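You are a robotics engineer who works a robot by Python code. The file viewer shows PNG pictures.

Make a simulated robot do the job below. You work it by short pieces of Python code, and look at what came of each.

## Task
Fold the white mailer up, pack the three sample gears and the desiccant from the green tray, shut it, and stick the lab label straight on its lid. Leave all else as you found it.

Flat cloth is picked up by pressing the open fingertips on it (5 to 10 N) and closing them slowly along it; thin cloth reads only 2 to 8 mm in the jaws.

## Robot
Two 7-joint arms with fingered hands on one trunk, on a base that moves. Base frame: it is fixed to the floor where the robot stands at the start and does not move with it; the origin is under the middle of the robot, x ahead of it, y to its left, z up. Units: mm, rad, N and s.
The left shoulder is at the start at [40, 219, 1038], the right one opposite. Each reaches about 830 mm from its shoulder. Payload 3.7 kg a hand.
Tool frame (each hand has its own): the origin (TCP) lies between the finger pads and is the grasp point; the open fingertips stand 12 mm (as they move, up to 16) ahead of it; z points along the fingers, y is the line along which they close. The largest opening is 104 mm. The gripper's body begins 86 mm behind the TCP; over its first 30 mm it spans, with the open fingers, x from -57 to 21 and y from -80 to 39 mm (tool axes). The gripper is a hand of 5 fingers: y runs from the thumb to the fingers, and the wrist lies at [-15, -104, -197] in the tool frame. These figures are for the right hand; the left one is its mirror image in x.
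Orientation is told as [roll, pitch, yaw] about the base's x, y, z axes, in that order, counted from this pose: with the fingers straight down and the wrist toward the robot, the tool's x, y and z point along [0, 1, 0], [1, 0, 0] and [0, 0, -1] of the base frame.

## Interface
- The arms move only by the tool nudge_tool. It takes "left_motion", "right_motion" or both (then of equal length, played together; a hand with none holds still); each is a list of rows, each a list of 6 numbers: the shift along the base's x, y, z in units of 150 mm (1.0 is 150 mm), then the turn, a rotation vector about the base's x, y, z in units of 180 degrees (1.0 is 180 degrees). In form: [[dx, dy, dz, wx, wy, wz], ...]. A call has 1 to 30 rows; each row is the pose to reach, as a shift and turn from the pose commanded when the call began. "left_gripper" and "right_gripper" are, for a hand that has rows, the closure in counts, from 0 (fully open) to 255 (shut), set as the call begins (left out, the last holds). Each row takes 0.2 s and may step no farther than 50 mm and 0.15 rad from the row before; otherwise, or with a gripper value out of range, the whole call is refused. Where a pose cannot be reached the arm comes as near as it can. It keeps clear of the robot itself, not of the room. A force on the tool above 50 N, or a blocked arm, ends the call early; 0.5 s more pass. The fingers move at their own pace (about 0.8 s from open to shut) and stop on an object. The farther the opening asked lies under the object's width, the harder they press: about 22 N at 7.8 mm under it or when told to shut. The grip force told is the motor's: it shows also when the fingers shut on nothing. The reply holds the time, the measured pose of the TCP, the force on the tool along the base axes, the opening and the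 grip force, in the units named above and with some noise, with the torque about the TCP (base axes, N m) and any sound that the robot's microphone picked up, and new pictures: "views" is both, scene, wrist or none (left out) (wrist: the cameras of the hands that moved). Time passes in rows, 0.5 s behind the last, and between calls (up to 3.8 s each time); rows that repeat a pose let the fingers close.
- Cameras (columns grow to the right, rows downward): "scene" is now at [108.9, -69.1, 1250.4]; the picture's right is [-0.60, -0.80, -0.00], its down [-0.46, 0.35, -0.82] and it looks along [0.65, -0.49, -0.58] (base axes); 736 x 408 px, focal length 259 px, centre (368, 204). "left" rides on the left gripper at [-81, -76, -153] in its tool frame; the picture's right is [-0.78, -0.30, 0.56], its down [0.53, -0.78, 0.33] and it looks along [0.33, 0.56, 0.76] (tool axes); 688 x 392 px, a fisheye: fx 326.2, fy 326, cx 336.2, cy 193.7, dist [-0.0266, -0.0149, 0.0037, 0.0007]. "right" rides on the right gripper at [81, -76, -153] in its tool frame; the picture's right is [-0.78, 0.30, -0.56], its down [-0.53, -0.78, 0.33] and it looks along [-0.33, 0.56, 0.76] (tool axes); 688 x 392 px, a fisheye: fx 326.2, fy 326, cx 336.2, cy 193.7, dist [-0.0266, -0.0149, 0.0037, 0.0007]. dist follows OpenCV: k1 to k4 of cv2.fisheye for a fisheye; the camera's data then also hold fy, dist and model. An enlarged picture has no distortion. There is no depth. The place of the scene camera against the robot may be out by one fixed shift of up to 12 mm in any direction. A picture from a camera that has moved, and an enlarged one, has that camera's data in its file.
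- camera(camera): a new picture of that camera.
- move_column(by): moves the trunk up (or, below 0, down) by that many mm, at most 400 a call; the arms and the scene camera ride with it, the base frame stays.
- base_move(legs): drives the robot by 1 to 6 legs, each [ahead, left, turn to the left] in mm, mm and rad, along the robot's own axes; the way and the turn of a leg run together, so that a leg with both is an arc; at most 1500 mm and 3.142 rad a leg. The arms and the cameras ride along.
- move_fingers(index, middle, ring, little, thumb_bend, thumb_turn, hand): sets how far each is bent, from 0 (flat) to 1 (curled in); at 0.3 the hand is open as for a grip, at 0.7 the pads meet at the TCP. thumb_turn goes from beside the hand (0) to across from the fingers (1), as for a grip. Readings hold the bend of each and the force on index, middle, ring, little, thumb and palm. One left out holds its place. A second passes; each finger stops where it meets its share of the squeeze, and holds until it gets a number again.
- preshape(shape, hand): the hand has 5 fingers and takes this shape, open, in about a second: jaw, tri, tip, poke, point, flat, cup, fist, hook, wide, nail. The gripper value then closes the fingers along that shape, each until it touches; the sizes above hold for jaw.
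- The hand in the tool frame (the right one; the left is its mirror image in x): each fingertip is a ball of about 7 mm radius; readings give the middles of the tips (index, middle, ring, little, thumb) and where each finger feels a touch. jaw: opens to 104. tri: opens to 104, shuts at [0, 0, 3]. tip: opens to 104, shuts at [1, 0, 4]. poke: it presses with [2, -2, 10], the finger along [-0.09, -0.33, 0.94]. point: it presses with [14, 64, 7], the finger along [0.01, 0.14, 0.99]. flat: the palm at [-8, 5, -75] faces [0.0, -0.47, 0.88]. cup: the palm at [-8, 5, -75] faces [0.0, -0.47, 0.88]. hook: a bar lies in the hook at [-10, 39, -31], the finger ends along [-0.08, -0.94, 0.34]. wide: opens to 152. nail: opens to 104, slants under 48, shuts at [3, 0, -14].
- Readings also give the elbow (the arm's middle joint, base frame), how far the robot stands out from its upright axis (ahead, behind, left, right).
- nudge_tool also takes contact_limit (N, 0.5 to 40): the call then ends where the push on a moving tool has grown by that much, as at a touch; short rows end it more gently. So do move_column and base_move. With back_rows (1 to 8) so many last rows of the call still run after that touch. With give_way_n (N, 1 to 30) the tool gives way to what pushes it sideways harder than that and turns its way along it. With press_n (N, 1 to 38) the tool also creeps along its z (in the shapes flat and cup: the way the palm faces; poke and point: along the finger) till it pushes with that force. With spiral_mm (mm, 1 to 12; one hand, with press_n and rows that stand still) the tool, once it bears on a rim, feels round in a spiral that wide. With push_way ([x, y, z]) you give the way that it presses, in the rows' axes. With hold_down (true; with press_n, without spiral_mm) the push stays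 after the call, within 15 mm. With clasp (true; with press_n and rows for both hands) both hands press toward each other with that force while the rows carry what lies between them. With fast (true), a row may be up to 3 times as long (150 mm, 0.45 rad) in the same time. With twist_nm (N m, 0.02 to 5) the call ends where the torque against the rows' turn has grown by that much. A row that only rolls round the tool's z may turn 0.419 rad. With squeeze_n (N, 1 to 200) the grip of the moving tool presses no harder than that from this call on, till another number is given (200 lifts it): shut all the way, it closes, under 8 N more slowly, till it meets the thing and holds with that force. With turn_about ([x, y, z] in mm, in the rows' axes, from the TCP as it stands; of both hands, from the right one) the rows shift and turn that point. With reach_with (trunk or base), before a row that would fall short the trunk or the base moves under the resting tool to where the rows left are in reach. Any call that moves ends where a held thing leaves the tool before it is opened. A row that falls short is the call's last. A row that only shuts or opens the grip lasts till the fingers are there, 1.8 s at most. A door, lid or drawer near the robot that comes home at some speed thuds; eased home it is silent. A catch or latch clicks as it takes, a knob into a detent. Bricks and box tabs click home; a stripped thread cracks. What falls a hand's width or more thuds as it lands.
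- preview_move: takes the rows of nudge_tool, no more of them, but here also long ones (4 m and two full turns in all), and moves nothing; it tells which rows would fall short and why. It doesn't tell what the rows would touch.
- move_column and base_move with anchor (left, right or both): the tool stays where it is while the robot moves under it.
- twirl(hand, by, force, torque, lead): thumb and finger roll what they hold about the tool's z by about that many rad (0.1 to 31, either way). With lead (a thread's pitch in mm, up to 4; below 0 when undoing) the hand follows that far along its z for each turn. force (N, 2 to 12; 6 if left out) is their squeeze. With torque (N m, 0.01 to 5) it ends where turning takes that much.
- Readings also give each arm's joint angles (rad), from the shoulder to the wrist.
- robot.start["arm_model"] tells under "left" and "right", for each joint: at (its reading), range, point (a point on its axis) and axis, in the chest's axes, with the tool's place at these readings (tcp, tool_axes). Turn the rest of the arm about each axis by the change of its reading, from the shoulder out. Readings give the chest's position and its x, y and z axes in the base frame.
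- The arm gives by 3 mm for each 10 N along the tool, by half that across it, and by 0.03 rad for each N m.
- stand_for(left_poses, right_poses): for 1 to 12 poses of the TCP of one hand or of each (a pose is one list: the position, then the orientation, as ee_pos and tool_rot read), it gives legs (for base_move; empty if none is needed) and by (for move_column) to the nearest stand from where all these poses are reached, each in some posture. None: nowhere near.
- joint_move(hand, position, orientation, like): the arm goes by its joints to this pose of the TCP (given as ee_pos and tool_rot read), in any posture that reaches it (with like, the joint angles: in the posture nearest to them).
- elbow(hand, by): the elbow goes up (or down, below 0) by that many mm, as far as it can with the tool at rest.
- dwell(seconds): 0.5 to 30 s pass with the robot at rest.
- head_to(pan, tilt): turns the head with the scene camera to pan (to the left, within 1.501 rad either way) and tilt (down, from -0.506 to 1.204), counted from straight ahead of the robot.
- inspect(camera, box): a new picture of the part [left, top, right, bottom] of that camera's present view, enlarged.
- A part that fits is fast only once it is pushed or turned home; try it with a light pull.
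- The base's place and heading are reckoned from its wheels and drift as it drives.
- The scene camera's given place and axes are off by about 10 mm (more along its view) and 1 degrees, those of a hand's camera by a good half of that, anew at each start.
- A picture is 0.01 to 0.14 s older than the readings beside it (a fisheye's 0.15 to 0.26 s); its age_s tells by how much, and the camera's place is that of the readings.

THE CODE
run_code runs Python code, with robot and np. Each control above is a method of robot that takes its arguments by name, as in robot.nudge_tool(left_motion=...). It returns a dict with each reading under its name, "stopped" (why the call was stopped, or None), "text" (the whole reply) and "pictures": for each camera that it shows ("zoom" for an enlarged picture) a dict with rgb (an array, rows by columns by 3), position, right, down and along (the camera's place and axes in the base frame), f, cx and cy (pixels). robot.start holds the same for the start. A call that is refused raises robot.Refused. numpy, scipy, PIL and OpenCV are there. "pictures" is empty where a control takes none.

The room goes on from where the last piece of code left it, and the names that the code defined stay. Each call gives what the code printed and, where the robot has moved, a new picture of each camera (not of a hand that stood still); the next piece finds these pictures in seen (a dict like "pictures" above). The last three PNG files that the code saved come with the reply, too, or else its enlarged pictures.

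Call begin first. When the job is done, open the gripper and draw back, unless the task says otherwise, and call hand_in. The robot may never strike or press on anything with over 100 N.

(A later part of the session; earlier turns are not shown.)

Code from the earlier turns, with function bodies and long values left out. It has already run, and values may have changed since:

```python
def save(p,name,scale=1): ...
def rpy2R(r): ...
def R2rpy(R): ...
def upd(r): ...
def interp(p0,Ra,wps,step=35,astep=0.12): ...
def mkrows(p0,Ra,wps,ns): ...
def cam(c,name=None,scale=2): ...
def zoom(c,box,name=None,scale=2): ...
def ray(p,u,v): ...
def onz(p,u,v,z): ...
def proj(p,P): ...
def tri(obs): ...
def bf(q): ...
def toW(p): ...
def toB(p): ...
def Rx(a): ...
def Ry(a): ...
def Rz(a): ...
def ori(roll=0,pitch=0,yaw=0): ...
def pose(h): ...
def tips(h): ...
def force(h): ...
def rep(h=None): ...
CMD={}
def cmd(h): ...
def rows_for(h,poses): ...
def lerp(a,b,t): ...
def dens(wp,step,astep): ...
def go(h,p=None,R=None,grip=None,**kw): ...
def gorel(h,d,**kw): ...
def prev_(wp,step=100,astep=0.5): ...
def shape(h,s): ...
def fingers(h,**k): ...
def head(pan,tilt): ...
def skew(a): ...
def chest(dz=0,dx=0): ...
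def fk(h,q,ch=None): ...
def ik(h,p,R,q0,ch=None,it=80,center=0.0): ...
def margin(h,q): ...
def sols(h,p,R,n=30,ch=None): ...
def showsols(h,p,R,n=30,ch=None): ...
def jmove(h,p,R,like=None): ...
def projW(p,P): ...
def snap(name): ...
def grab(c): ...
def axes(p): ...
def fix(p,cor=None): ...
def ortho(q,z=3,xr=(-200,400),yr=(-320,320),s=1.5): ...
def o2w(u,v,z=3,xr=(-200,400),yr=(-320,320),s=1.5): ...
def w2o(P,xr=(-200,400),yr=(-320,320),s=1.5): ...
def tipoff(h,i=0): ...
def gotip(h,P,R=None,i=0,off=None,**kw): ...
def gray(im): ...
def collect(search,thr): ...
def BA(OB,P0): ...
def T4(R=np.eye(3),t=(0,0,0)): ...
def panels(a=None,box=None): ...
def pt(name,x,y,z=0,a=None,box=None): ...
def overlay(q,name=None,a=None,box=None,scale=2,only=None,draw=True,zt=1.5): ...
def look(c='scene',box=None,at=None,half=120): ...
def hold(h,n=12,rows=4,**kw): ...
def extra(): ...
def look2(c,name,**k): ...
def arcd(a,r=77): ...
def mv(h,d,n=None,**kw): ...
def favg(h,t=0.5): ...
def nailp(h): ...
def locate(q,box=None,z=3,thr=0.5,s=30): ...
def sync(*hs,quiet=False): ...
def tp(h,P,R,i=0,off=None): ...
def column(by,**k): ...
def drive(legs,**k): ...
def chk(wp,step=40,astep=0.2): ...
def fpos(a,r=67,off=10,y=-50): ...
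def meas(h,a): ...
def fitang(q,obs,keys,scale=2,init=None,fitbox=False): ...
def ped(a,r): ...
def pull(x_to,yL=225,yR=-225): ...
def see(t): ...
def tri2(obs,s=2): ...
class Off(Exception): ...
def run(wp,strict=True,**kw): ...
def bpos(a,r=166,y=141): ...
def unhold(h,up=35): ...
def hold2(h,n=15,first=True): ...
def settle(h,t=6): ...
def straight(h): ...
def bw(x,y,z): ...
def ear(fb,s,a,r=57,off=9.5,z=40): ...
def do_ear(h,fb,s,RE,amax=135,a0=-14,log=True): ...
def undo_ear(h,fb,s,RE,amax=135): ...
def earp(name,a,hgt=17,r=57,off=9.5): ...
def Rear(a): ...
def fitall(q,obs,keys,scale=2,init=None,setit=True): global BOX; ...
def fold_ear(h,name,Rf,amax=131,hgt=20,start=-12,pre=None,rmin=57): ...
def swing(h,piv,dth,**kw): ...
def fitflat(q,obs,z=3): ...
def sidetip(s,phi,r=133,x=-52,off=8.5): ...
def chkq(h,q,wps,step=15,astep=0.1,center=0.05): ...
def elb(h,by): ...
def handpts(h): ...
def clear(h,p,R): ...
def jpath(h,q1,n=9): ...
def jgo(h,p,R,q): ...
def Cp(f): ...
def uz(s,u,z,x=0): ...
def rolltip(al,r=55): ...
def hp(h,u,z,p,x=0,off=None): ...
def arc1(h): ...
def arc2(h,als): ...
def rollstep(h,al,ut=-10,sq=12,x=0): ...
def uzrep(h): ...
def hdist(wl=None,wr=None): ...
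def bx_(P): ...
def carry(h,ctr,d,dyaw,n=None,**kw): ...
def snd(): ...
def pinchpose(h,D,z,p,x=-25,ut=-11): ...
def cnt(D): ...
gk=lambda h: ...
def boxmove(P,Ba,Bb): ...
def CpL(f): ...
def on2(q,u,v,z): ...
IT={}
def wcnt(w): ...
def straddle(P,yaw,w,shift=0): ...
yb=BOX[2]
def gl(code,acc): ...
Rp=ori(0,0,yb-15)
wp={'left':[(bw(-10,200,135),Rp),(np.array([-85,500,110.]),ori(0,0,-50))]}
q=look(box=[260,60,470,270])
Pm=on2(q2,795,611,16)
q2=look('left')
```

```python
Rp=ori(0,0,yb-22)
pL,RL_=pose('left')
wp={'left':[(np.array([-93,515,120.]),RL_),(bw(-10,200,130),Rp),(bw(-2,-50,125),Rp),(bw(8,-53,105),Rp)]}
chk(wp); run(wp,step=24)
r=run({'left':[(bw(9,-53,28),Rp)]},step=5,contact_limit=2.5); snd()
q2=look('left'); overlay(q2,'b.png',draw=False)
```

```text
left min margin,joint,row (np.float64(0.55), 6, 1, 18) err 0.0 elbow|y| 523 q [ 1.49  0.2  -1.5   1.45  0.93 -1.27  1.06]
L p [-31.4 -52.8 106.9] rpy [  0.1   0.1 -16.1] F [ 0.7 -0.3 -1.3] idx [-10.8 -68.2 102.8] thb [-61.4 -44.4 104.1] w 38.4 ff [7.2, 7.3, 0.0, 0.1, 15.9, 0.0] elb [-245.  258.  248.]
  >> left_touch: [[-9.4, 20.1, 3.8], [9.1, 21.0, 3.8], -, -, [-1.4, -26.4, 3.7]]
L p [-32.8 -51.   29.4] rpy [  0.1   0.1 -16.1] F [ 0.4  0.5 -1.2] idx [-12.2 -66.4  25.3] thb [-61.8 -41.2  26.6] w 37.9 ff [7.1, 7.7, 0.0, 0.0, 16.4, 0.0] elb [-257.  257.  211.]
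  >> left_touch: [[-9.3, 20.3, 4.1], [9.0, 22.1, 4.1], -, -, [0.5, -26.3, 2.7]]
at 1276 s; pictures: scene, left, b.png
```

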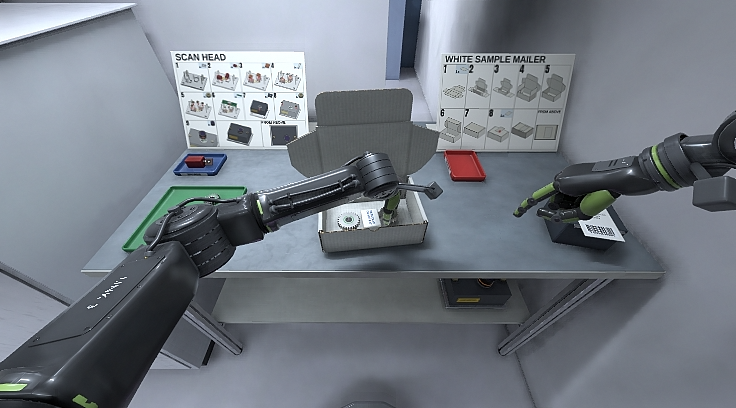

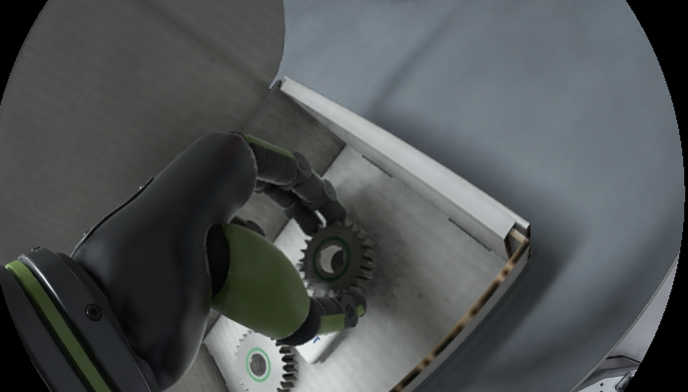

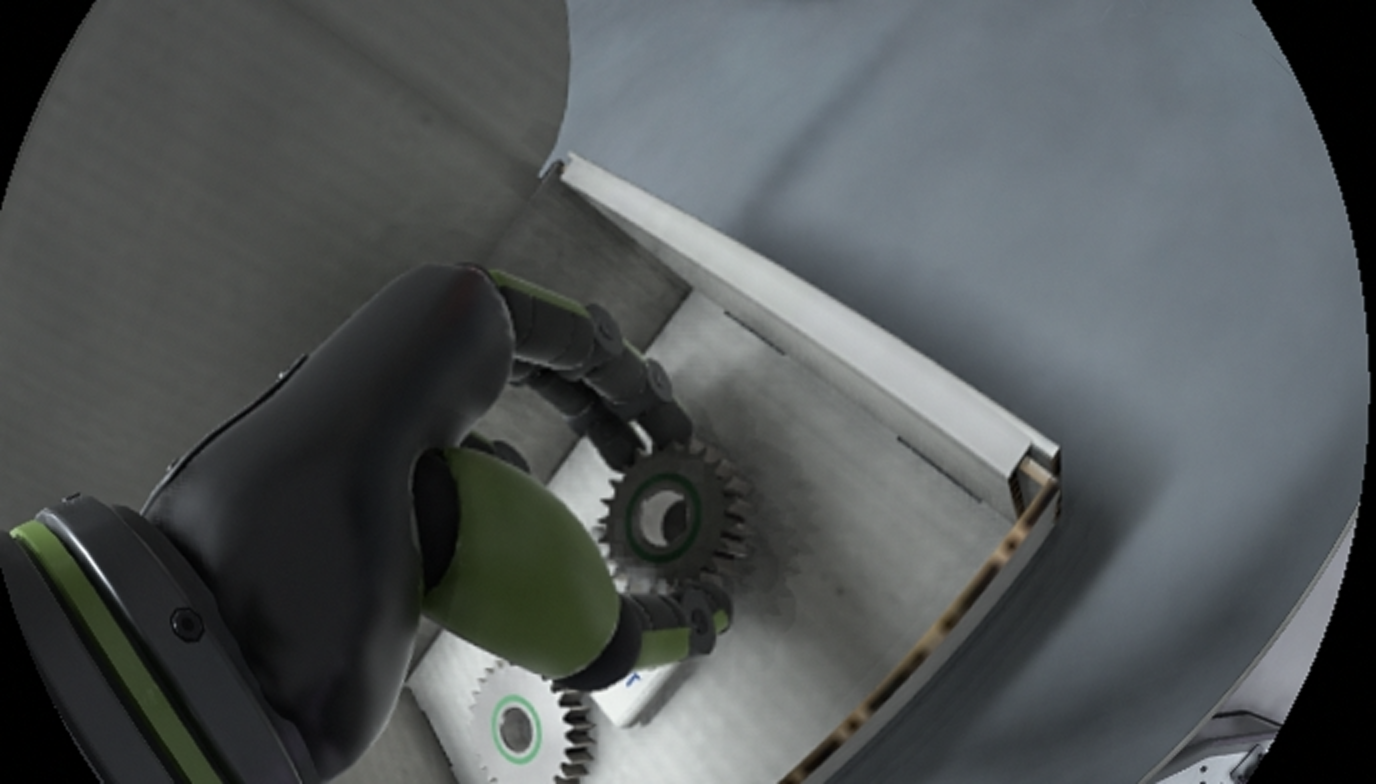

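```python
r=run({'left':[(bw(9,-54,10),Rp)]},step=1.5,contact_limit=2.0); snd()
print(pose('left')[0])
if pose('left')[0][2]<18.5:
    mv('left',(0,0,-0.4),quiet=True)
    run({'left':[(None,None)]*8},lg=wcnt(54))
    run({'left':[(bw(9,-54,45),Rp),(bw(0,-50,125),Rp)]},step=12,quiet=True); snd()
    wp={'left':[(bw(-10,200,135),Rp),(np.array([-10,400,120.]),ori(0,0,-30))]}
    chk(wp); run(wp)
q=look(box=[260,60,470,270]); overlay(q,'a.png',draw=False)
q2=look('left'); overlay(q2,'b.png',draw=False)
```

```text
L p [-33.  -51.8  25.1] rpy [  0.2   0.1 -16.1] F [ 0.5  0.  -0.2] idx [-12.4 -67.2  21. ] thb [-62.  -42.   22.3] w 38.5 ff [7.0, 8.1, 0.0, 0.0, 17.0, 0.0] elb [-258.  255.  207.]
STOPPED stopped in row 6 (left hand): the force on the tool changed by as much as was asked; the commanded pose now lies on the row's line, as far along as the tool got
  >> left_touch: [[-8.6, 20.3, 3.5], [9.5, 21.8, 3.5], -, -, [1.4, -25.6, 2.3]]
[-32.996 -51.785  25.1  ]
at 1277 s; pictures: scene, left, a.png, b.png
```

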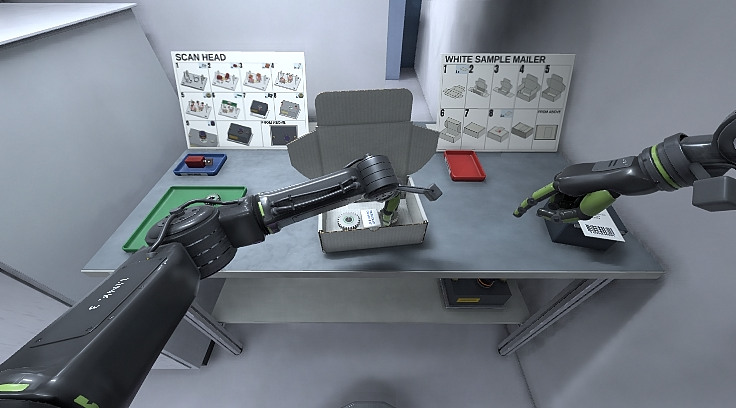

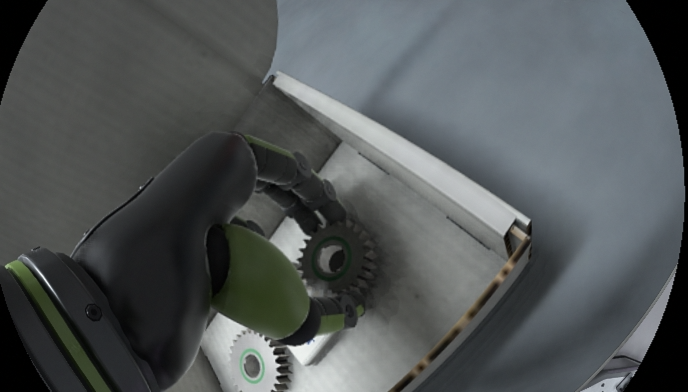

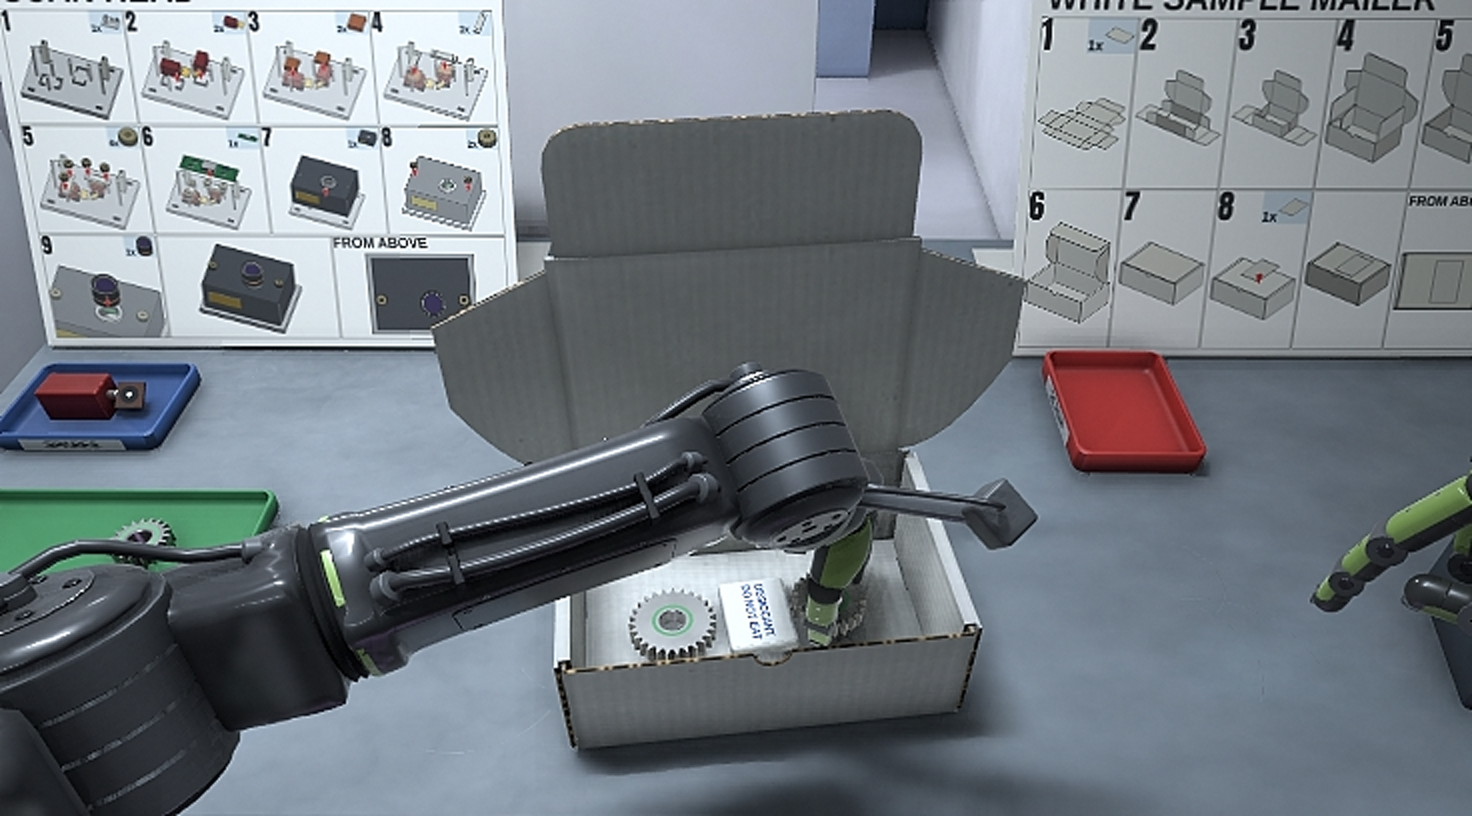

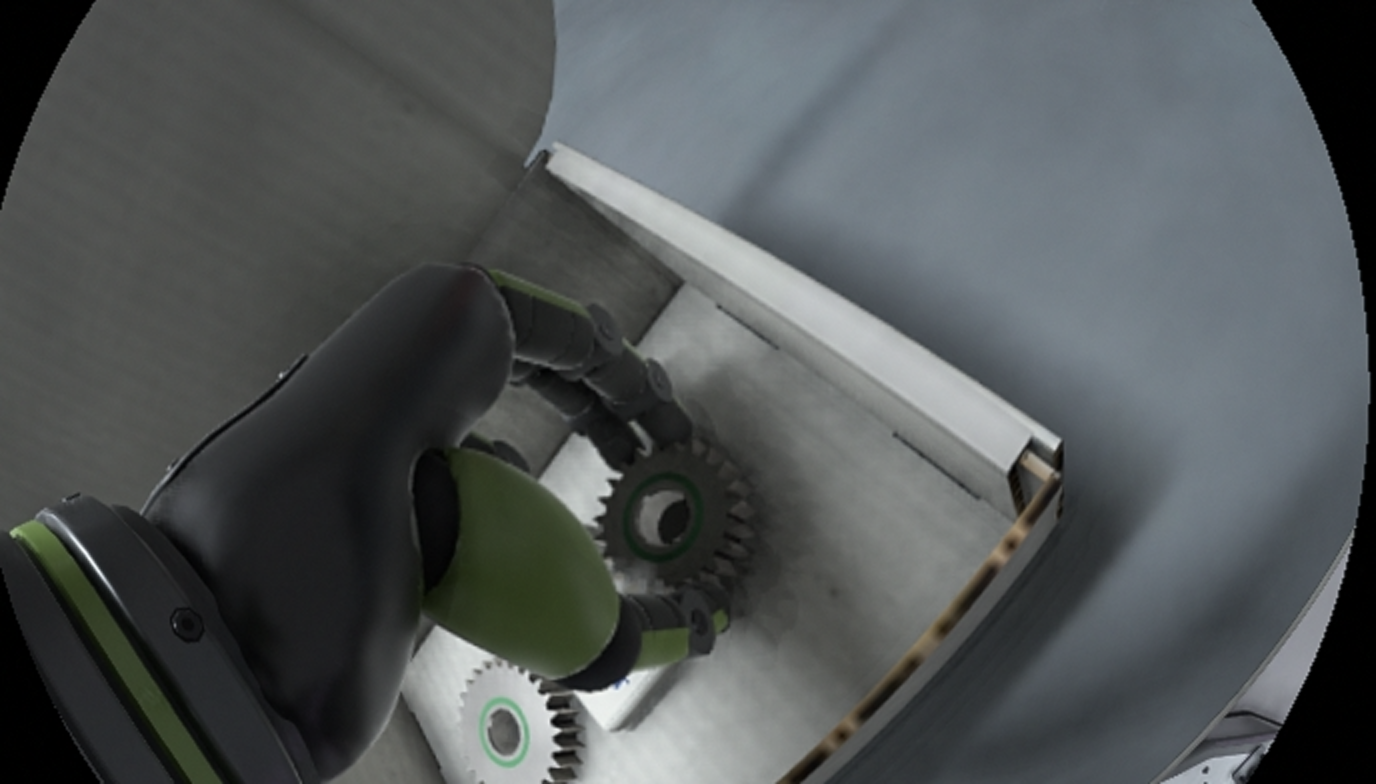

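```python
run({'left':[(bw(9,-54,29),Rp),(bw(9,-61,29),Rp)]},step=4)
r=run({'left':[(bw(9,-61,10),Rp)]},step=1.5,contact_limit=2.0); snd()
q2=look('left'); overlay(q2,'b.png',draw=False)
q=look(box=[290,170,450,270]); overlay(q,'a.png',draw=False)
```

```text
L p [-30.9 -58.1  28.5] rpy [ -0.1   0.1 -15. ] F [ 0.1  0.3 -2.3] idx [-10.  -73.1  24.5] thb [-60.6 -49.8  25.7] w 38.9 ff [7.1, 8.1, 0.0, 0.0, 16.9, 0.0] elb [-255.  250.  208.]
  >> left_touch: [[-9.7, 19.8, 4.2], [9.3, 23.0, 4.5], -, -, [-0.2, -26.1, 2.3]]
L p [-32.8 -58.6  16.5] rpy [ -0.1  -0.1 -15.1] F [ 0.5  0.9 -1. ] idx [-11.9 -73.6  12.5] thb [-62.1 -49.3  13.9] w 37.7 ff [6.9, 7.9, 0.1, 0.1, 16.6, 0.0] elb [-258.  250.  202.]
STOPPED stopped in row 11 (left hand): the force on the tool changed by as much as was asked; the commanded pose now lies on the row's line, as far along as the tool got
  >> left_touch: [[-8.4, 19.6, 3.2], [8.8, 22.1, 3.9], -, -, [1.2, -27.1, 2.1]]
at 1281 s; pictures: scene, left, b.png, a.png
```

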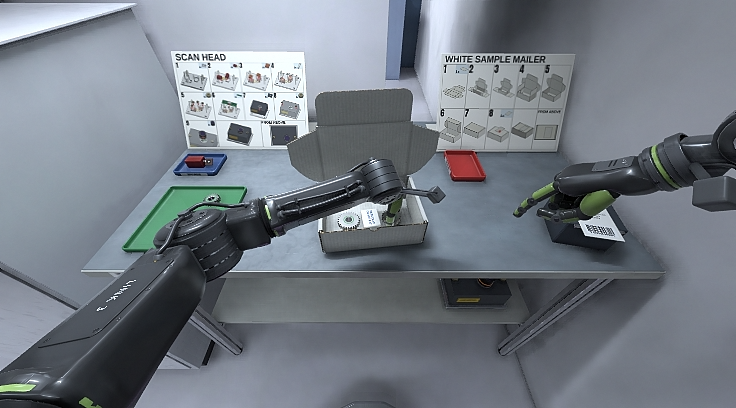

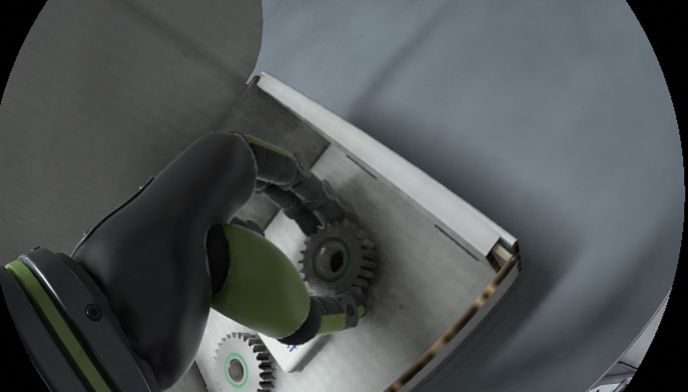

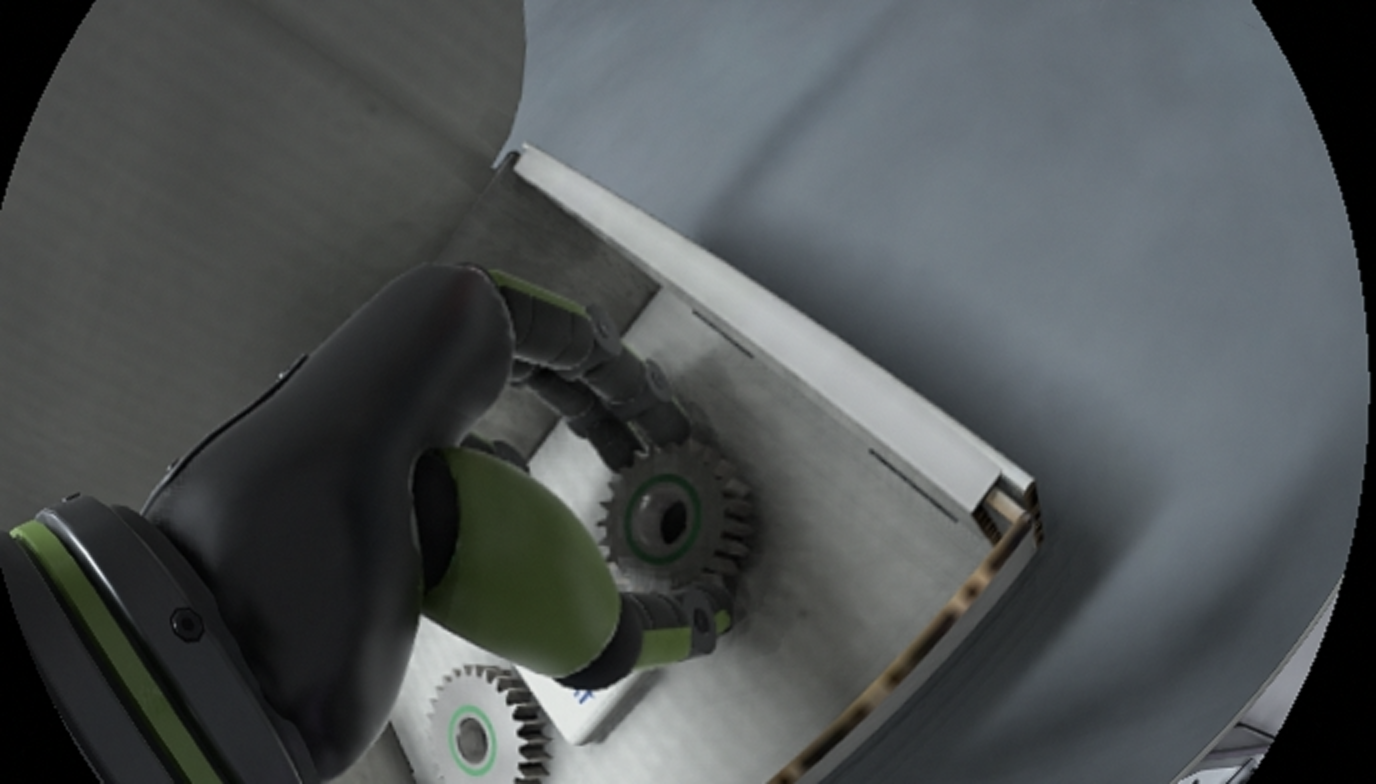

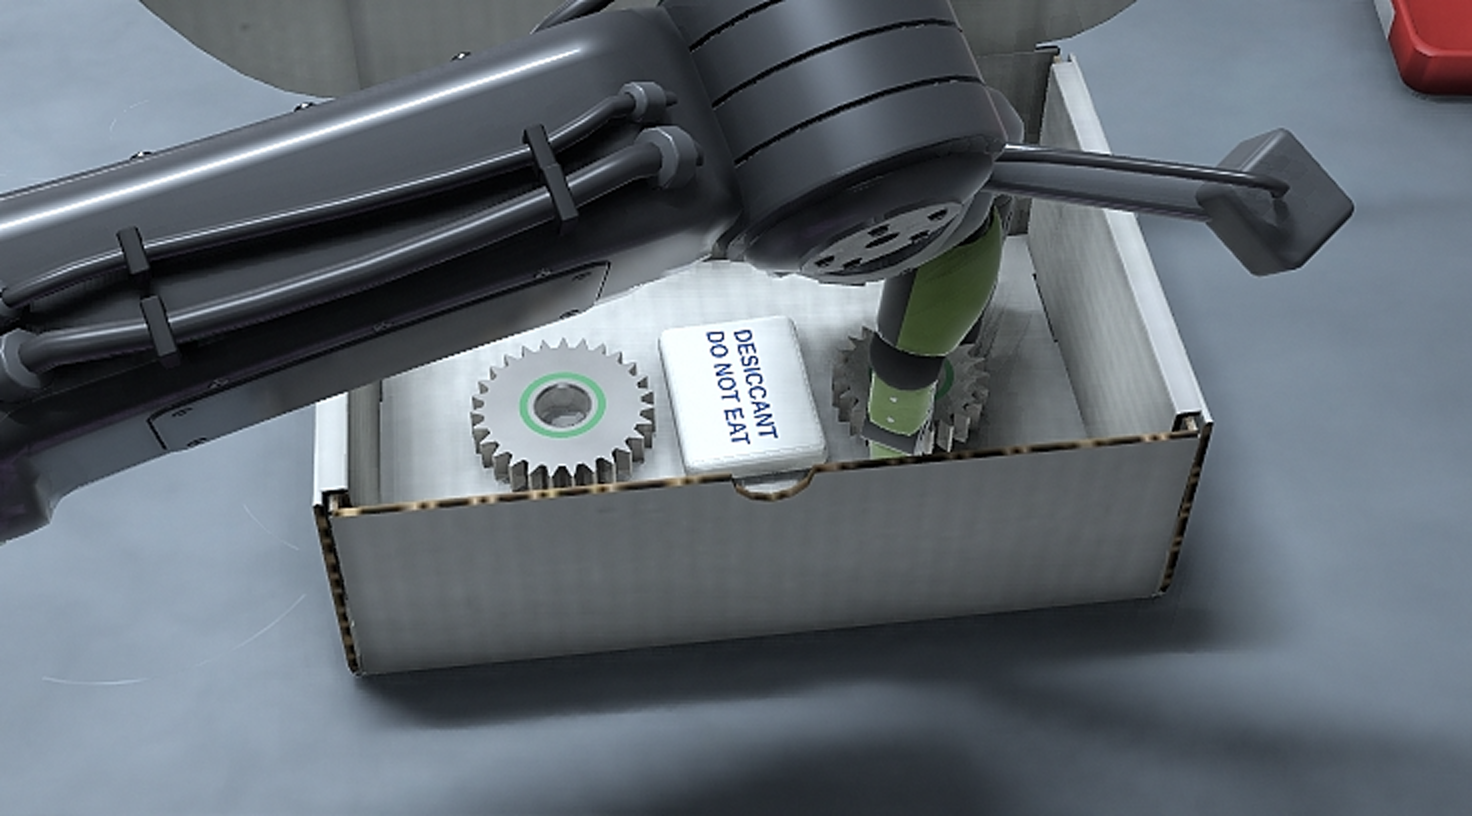

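```python
mv('left',(0,0,-0.5),quiet=True)
run({'left':[(None,None)]*8},lg=wcnt(54))
run({'left':[(bw(9,-61,45),Rp),(bw(0,-55,125),Rp)]},step=12,quiet=True); snd()
q3=look('left'); overlay(q3,'c.png',draw=False)
wp={'left':[(bw(-10,200,135),Rp),(np.array([10,400,110.]),ori(0,0,-30))]}
chk(wp); run(wp)
q=look(box=[260,60,470,270]); overlay(q,'a.png',draw=False)
q2=look('left'); overlay(q2,'b.png',draw=False)
```

```text
L p [-32.9 -58.3  16.2] rpy [ -0.1  -0.1 -15.1] F [ 0.2 -0.   0.8] idx [ -1.9 -76.   11.4] thb [-67.3 -49.4  13. ] w 55.5 ff [0.1, 0.4, 0.0, 0.0, 0.0, 0.0] elb [-258.  250.  202.]
left min margin,joint,row (np.float64(0.56), 4, 6, 13) err 0.0 elbow|y| 490 q [ 1.25  0.98 -1.05  1.13  1.58 -1.14 -0.46]
L p [ 11.1 399.4 109. ] rpy [ -0.1   0.2 -29.9] F [-0.3  0.7 -1. ] idx [ 36.6 374.4 104. ] thb [-19.2 417.  106.7] w 55.5 ff [0.0, 0.0, 0.1, 0.1, 0.0, 0.0] elb [-363.  473.  259.]
at 1290 s; pictures: scene, left, c.png, a.png, b.png
```

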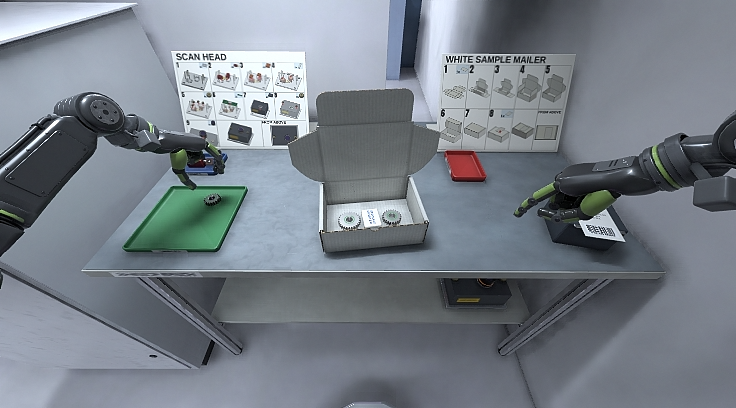

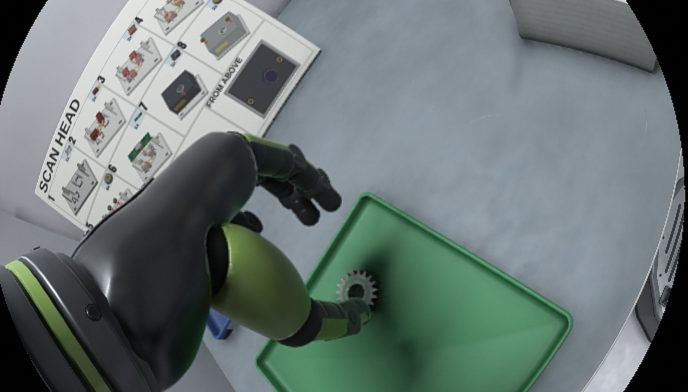

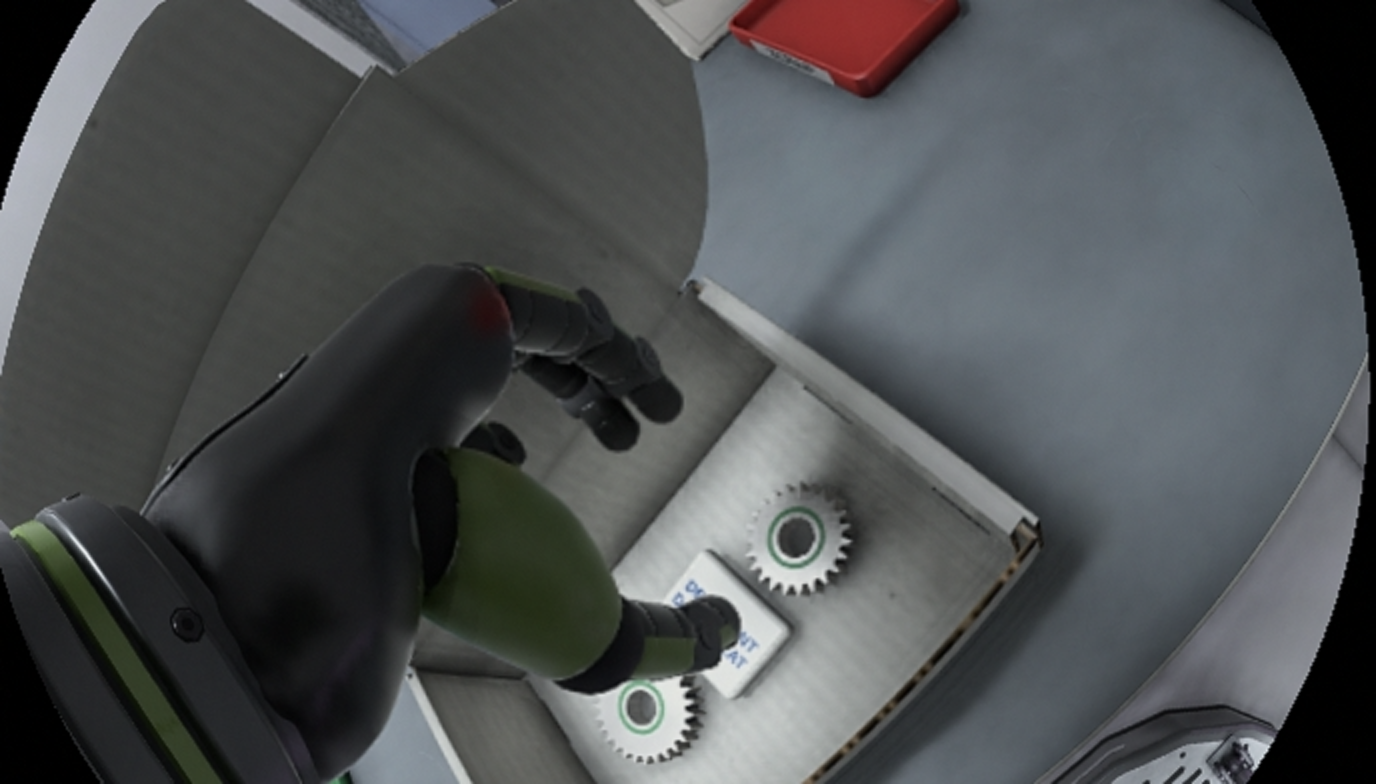

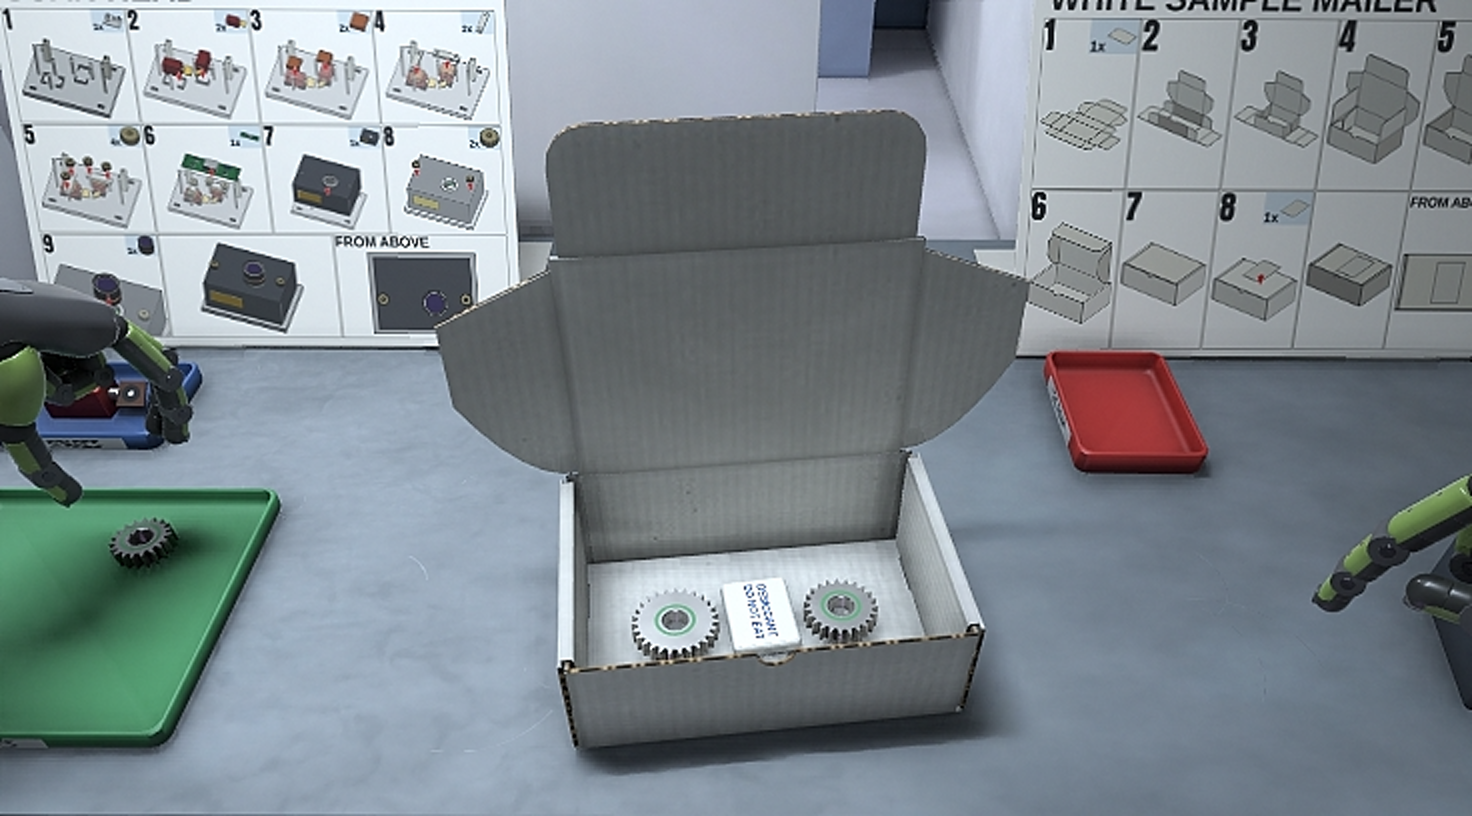

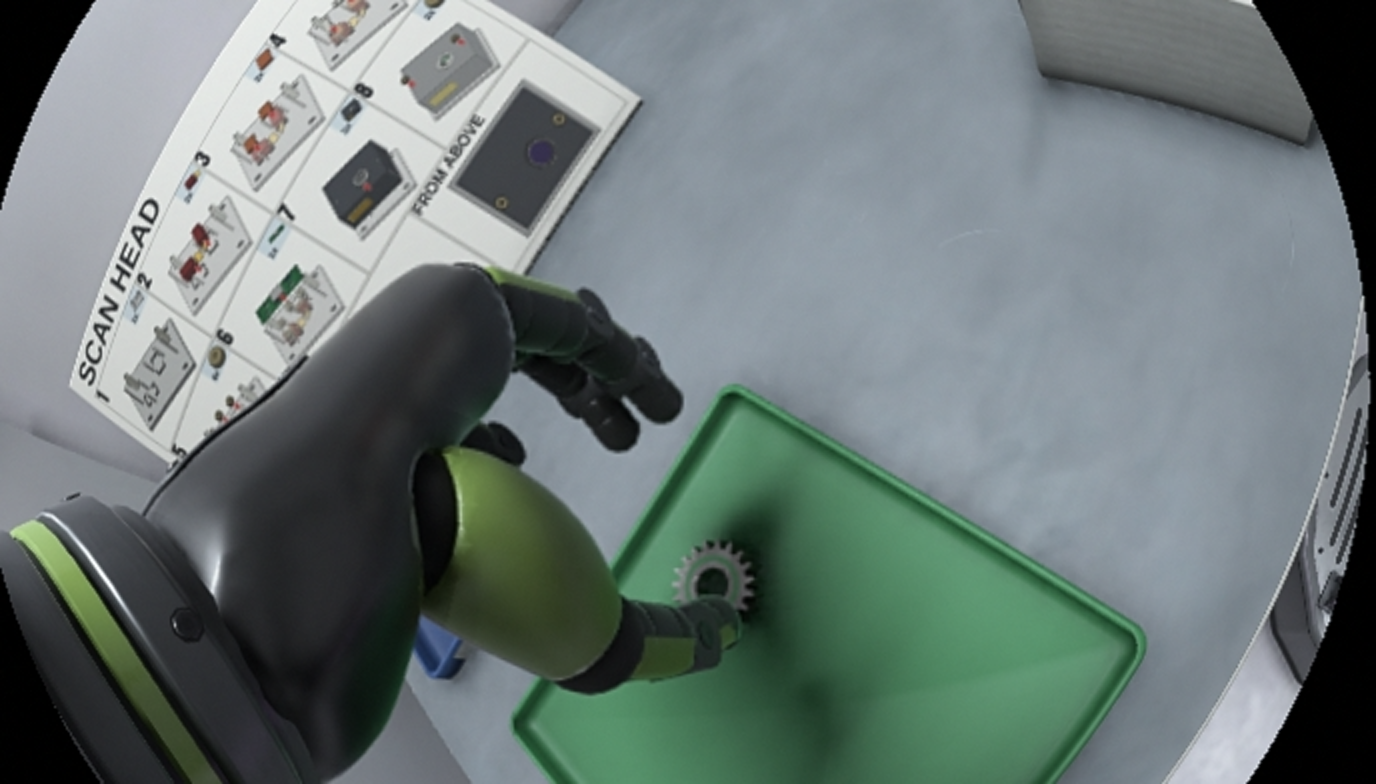

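```python
Ps=on2(q2,712,582,16); print(Ps,IT['small'])
for nm,uv,z_ in [('mid',(795,537),15),('big',(641,707),15),('d1',(708,550),11),('d2',(790,628),11),('d3',(730,697),11)]: print(nm,bx_(on2(q3,uv[0],uv[1],z_)).round(1))
straddle((Ps+IT['small'])/2,-35,55,0)
q3=look('left'); overlay(q3,'c.png',draw=False)
if pose('left')[0][2]<19:
    run({'left':[(None,None)]*8},lg=255,squeeze_n=14,press_n=1.5)
    CMD.pop('left',None)
    mv('left',(0,0,26),n=5)
    q2=look('left'); overlay(q2,'b.png',draw=False)
    print(favg('left'))
```

```text
[ 31.123 431.99   16.   ] [ 29.336 433.016  16.063]
mid [  7.4 -57.2  15. ]
big [ 6.6 54.3 15. ]
d1 [ 38.2 -23.4  11. ]
d2 [-17.7 -26.3  11. ]
d3 [-20.   16.4  11. ]
left min margin,joint,row (np.float64(0.66), 4, 3, 4) err 0.0 elbow|y| 449 q [ 1.1   0.77 -0.79  0.7   1.52 -1.15 -0.91]
L p [ 32.6 434.   17.5] rpy [  0.2   0.1 -35.3] F [ 0.2 -1.   0.4] idx [ 55.7 406.8  12.5] thb [  4.1 454.3  15.2] w 55.2 ff [0.0, 0.6, 0.0, 0.1, 0.1, 0.1] elb [-330.  436.  231.]
STOPPED stopped in row 7 (left hand): the force on the tool changed by as much as was asked; the commanded pose now lies on the row's line, as far along as the tool got
  >> left_touch: [-, [13.4, 34.1, 11.7], -, -, -]
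[[55.7, 406.8, 12.5], [65.3, 422.3, 13.9], [4.1, 454.3, 15.2]]
L p [ 32.2 434.4  17.6] rpy [  0.1   0.1 -35.2] F [0.1 0.4 2.5] idx [ 44.8 414.7  13.6] thb [ 11.9 449.5  15.2] w 31.3 ff [10.5, 6.3, 0.0, 0.0, 15.5, 0.1] elb [-332.  436.  232.]
  >> left_touch: [[-10.1, 18.8, 5.8], [7.9, 16.6, 2.7], -, -, [0.4, -20.7, 3.4]]
L p [ 30.4 434.   40.7] rpy [  0.2   0.1 -35.2] F [-0.6  0.2 -0.6] idx [ 44.  413.5  36.9] thb [ 10.1 449.   38.4] w 31.0 ff [8.0, 6.0, 0.0, 0.0, 14.8, 0.0] elb [-332.  443.  237.]
  >> left_touch: [[-9.8, 17.5, 3.8], [9.2, 17.1, 2.8], -, -, [0.0, -21.8, 3.3]]
[-0.619 -0.13  -1.2  ]
at 1300 s; pictures: scene, left, c.png, b.png
```

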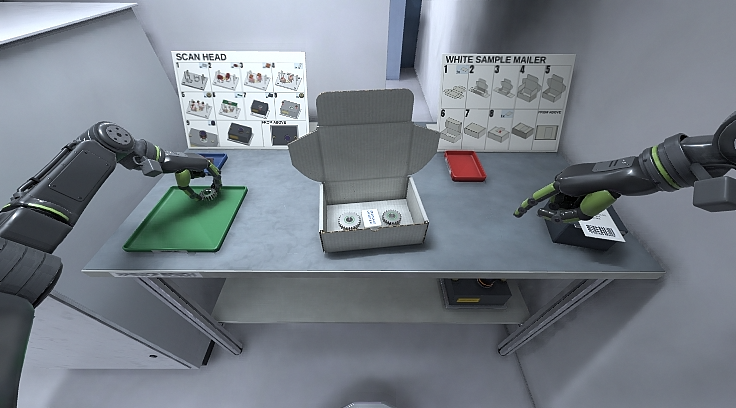

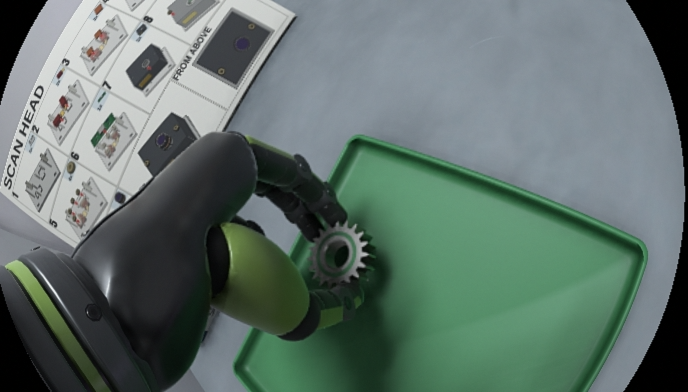

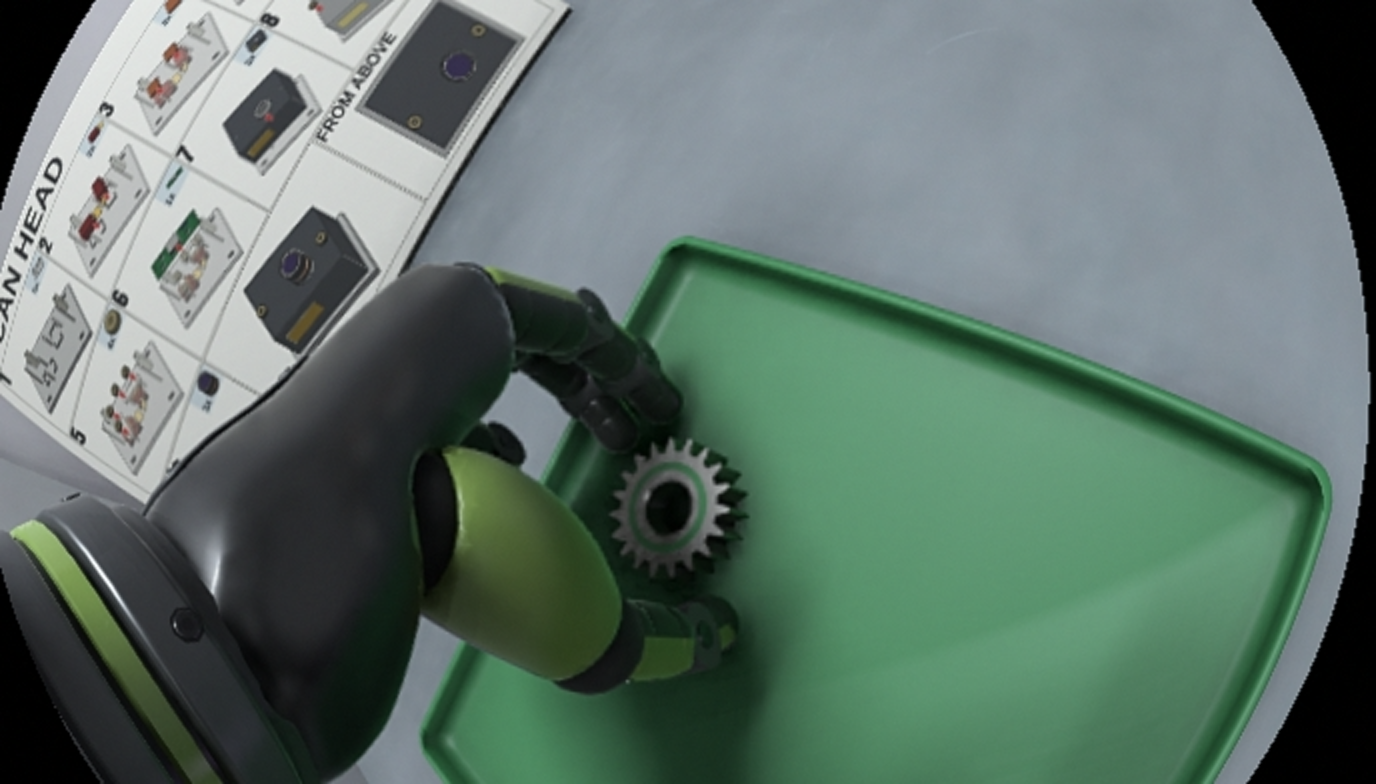

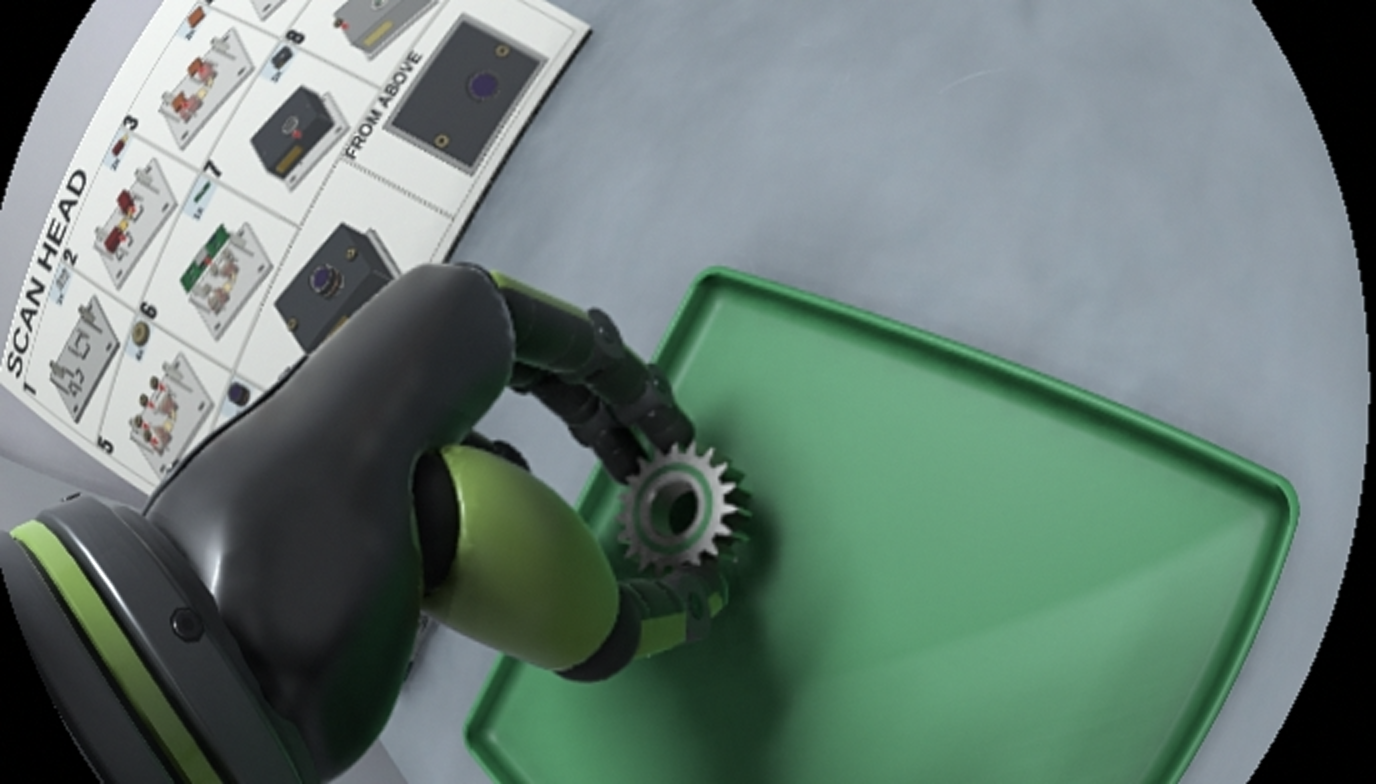

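```python
Rp=ori(0,0,yb-85)
pL,RL_=pose('left')
wp={'left':[(np.array([25,430,120.]),RL_),(bw(-30,220,132),ori(0,0,-60)),(bw(-35,60,130),Rp),(bw(-38,-39,110),Rp)]}
chk(wp); run(wp,step=24)
r=run({'left':[(bw(-38,-39,34),Rp)]},step=5,contact_limit=2.5); snd()
q2=look('left'); overlay(q2,'b.png',draw=False)
print(bx_(pose('left')[0]))
```

```text
left min margin,joint,row (np.float64(0.72), 2, 16, 17) err 0.0 elbow|y| 484 q [ 1.34  0.31 -1.24  1.4   1.52 -1.17 -0.36]
L p [-81.8 -44.5 108.1] rpy [  0.1  -0.1 -78.6] F [-0.7 -0.1 -1.5] idx [-86.  -68.7 104.4] thb [-86.5 -19.6 105.1] w 30.8 ff [8.1, 5.1, 0.0, 0.0, 14.9, 0.1] elb [-252.  296.  234.]
  >> left_touch: [[-8.5, 19.5, 4.2], [9.5, 17.2, 4.0], -, -, [0.4, -20.4, 3.0]]
L p [-82.3 -46.2  32. ] rpy [  0.1  -0.1 -78.6] F [ 0.1 -1.  -1. ] idx [-86.6 -69.3  28.1] thb [-86.3 -20.9  28.5] w 30.5 ff [8.3, 5.2, 0.1, 0.1, 14.9, 0.0] elb [-266.  296.  196.]
  >> left_touch: [[-8.5, 18.4, 4.7], [8.5, 16.4, 4.3], -, -, [0.4, -22.0, 3.3]]
[-39.928 -42.526  32.   ]
at 1311 s; pictures: scene, left, b.png
```

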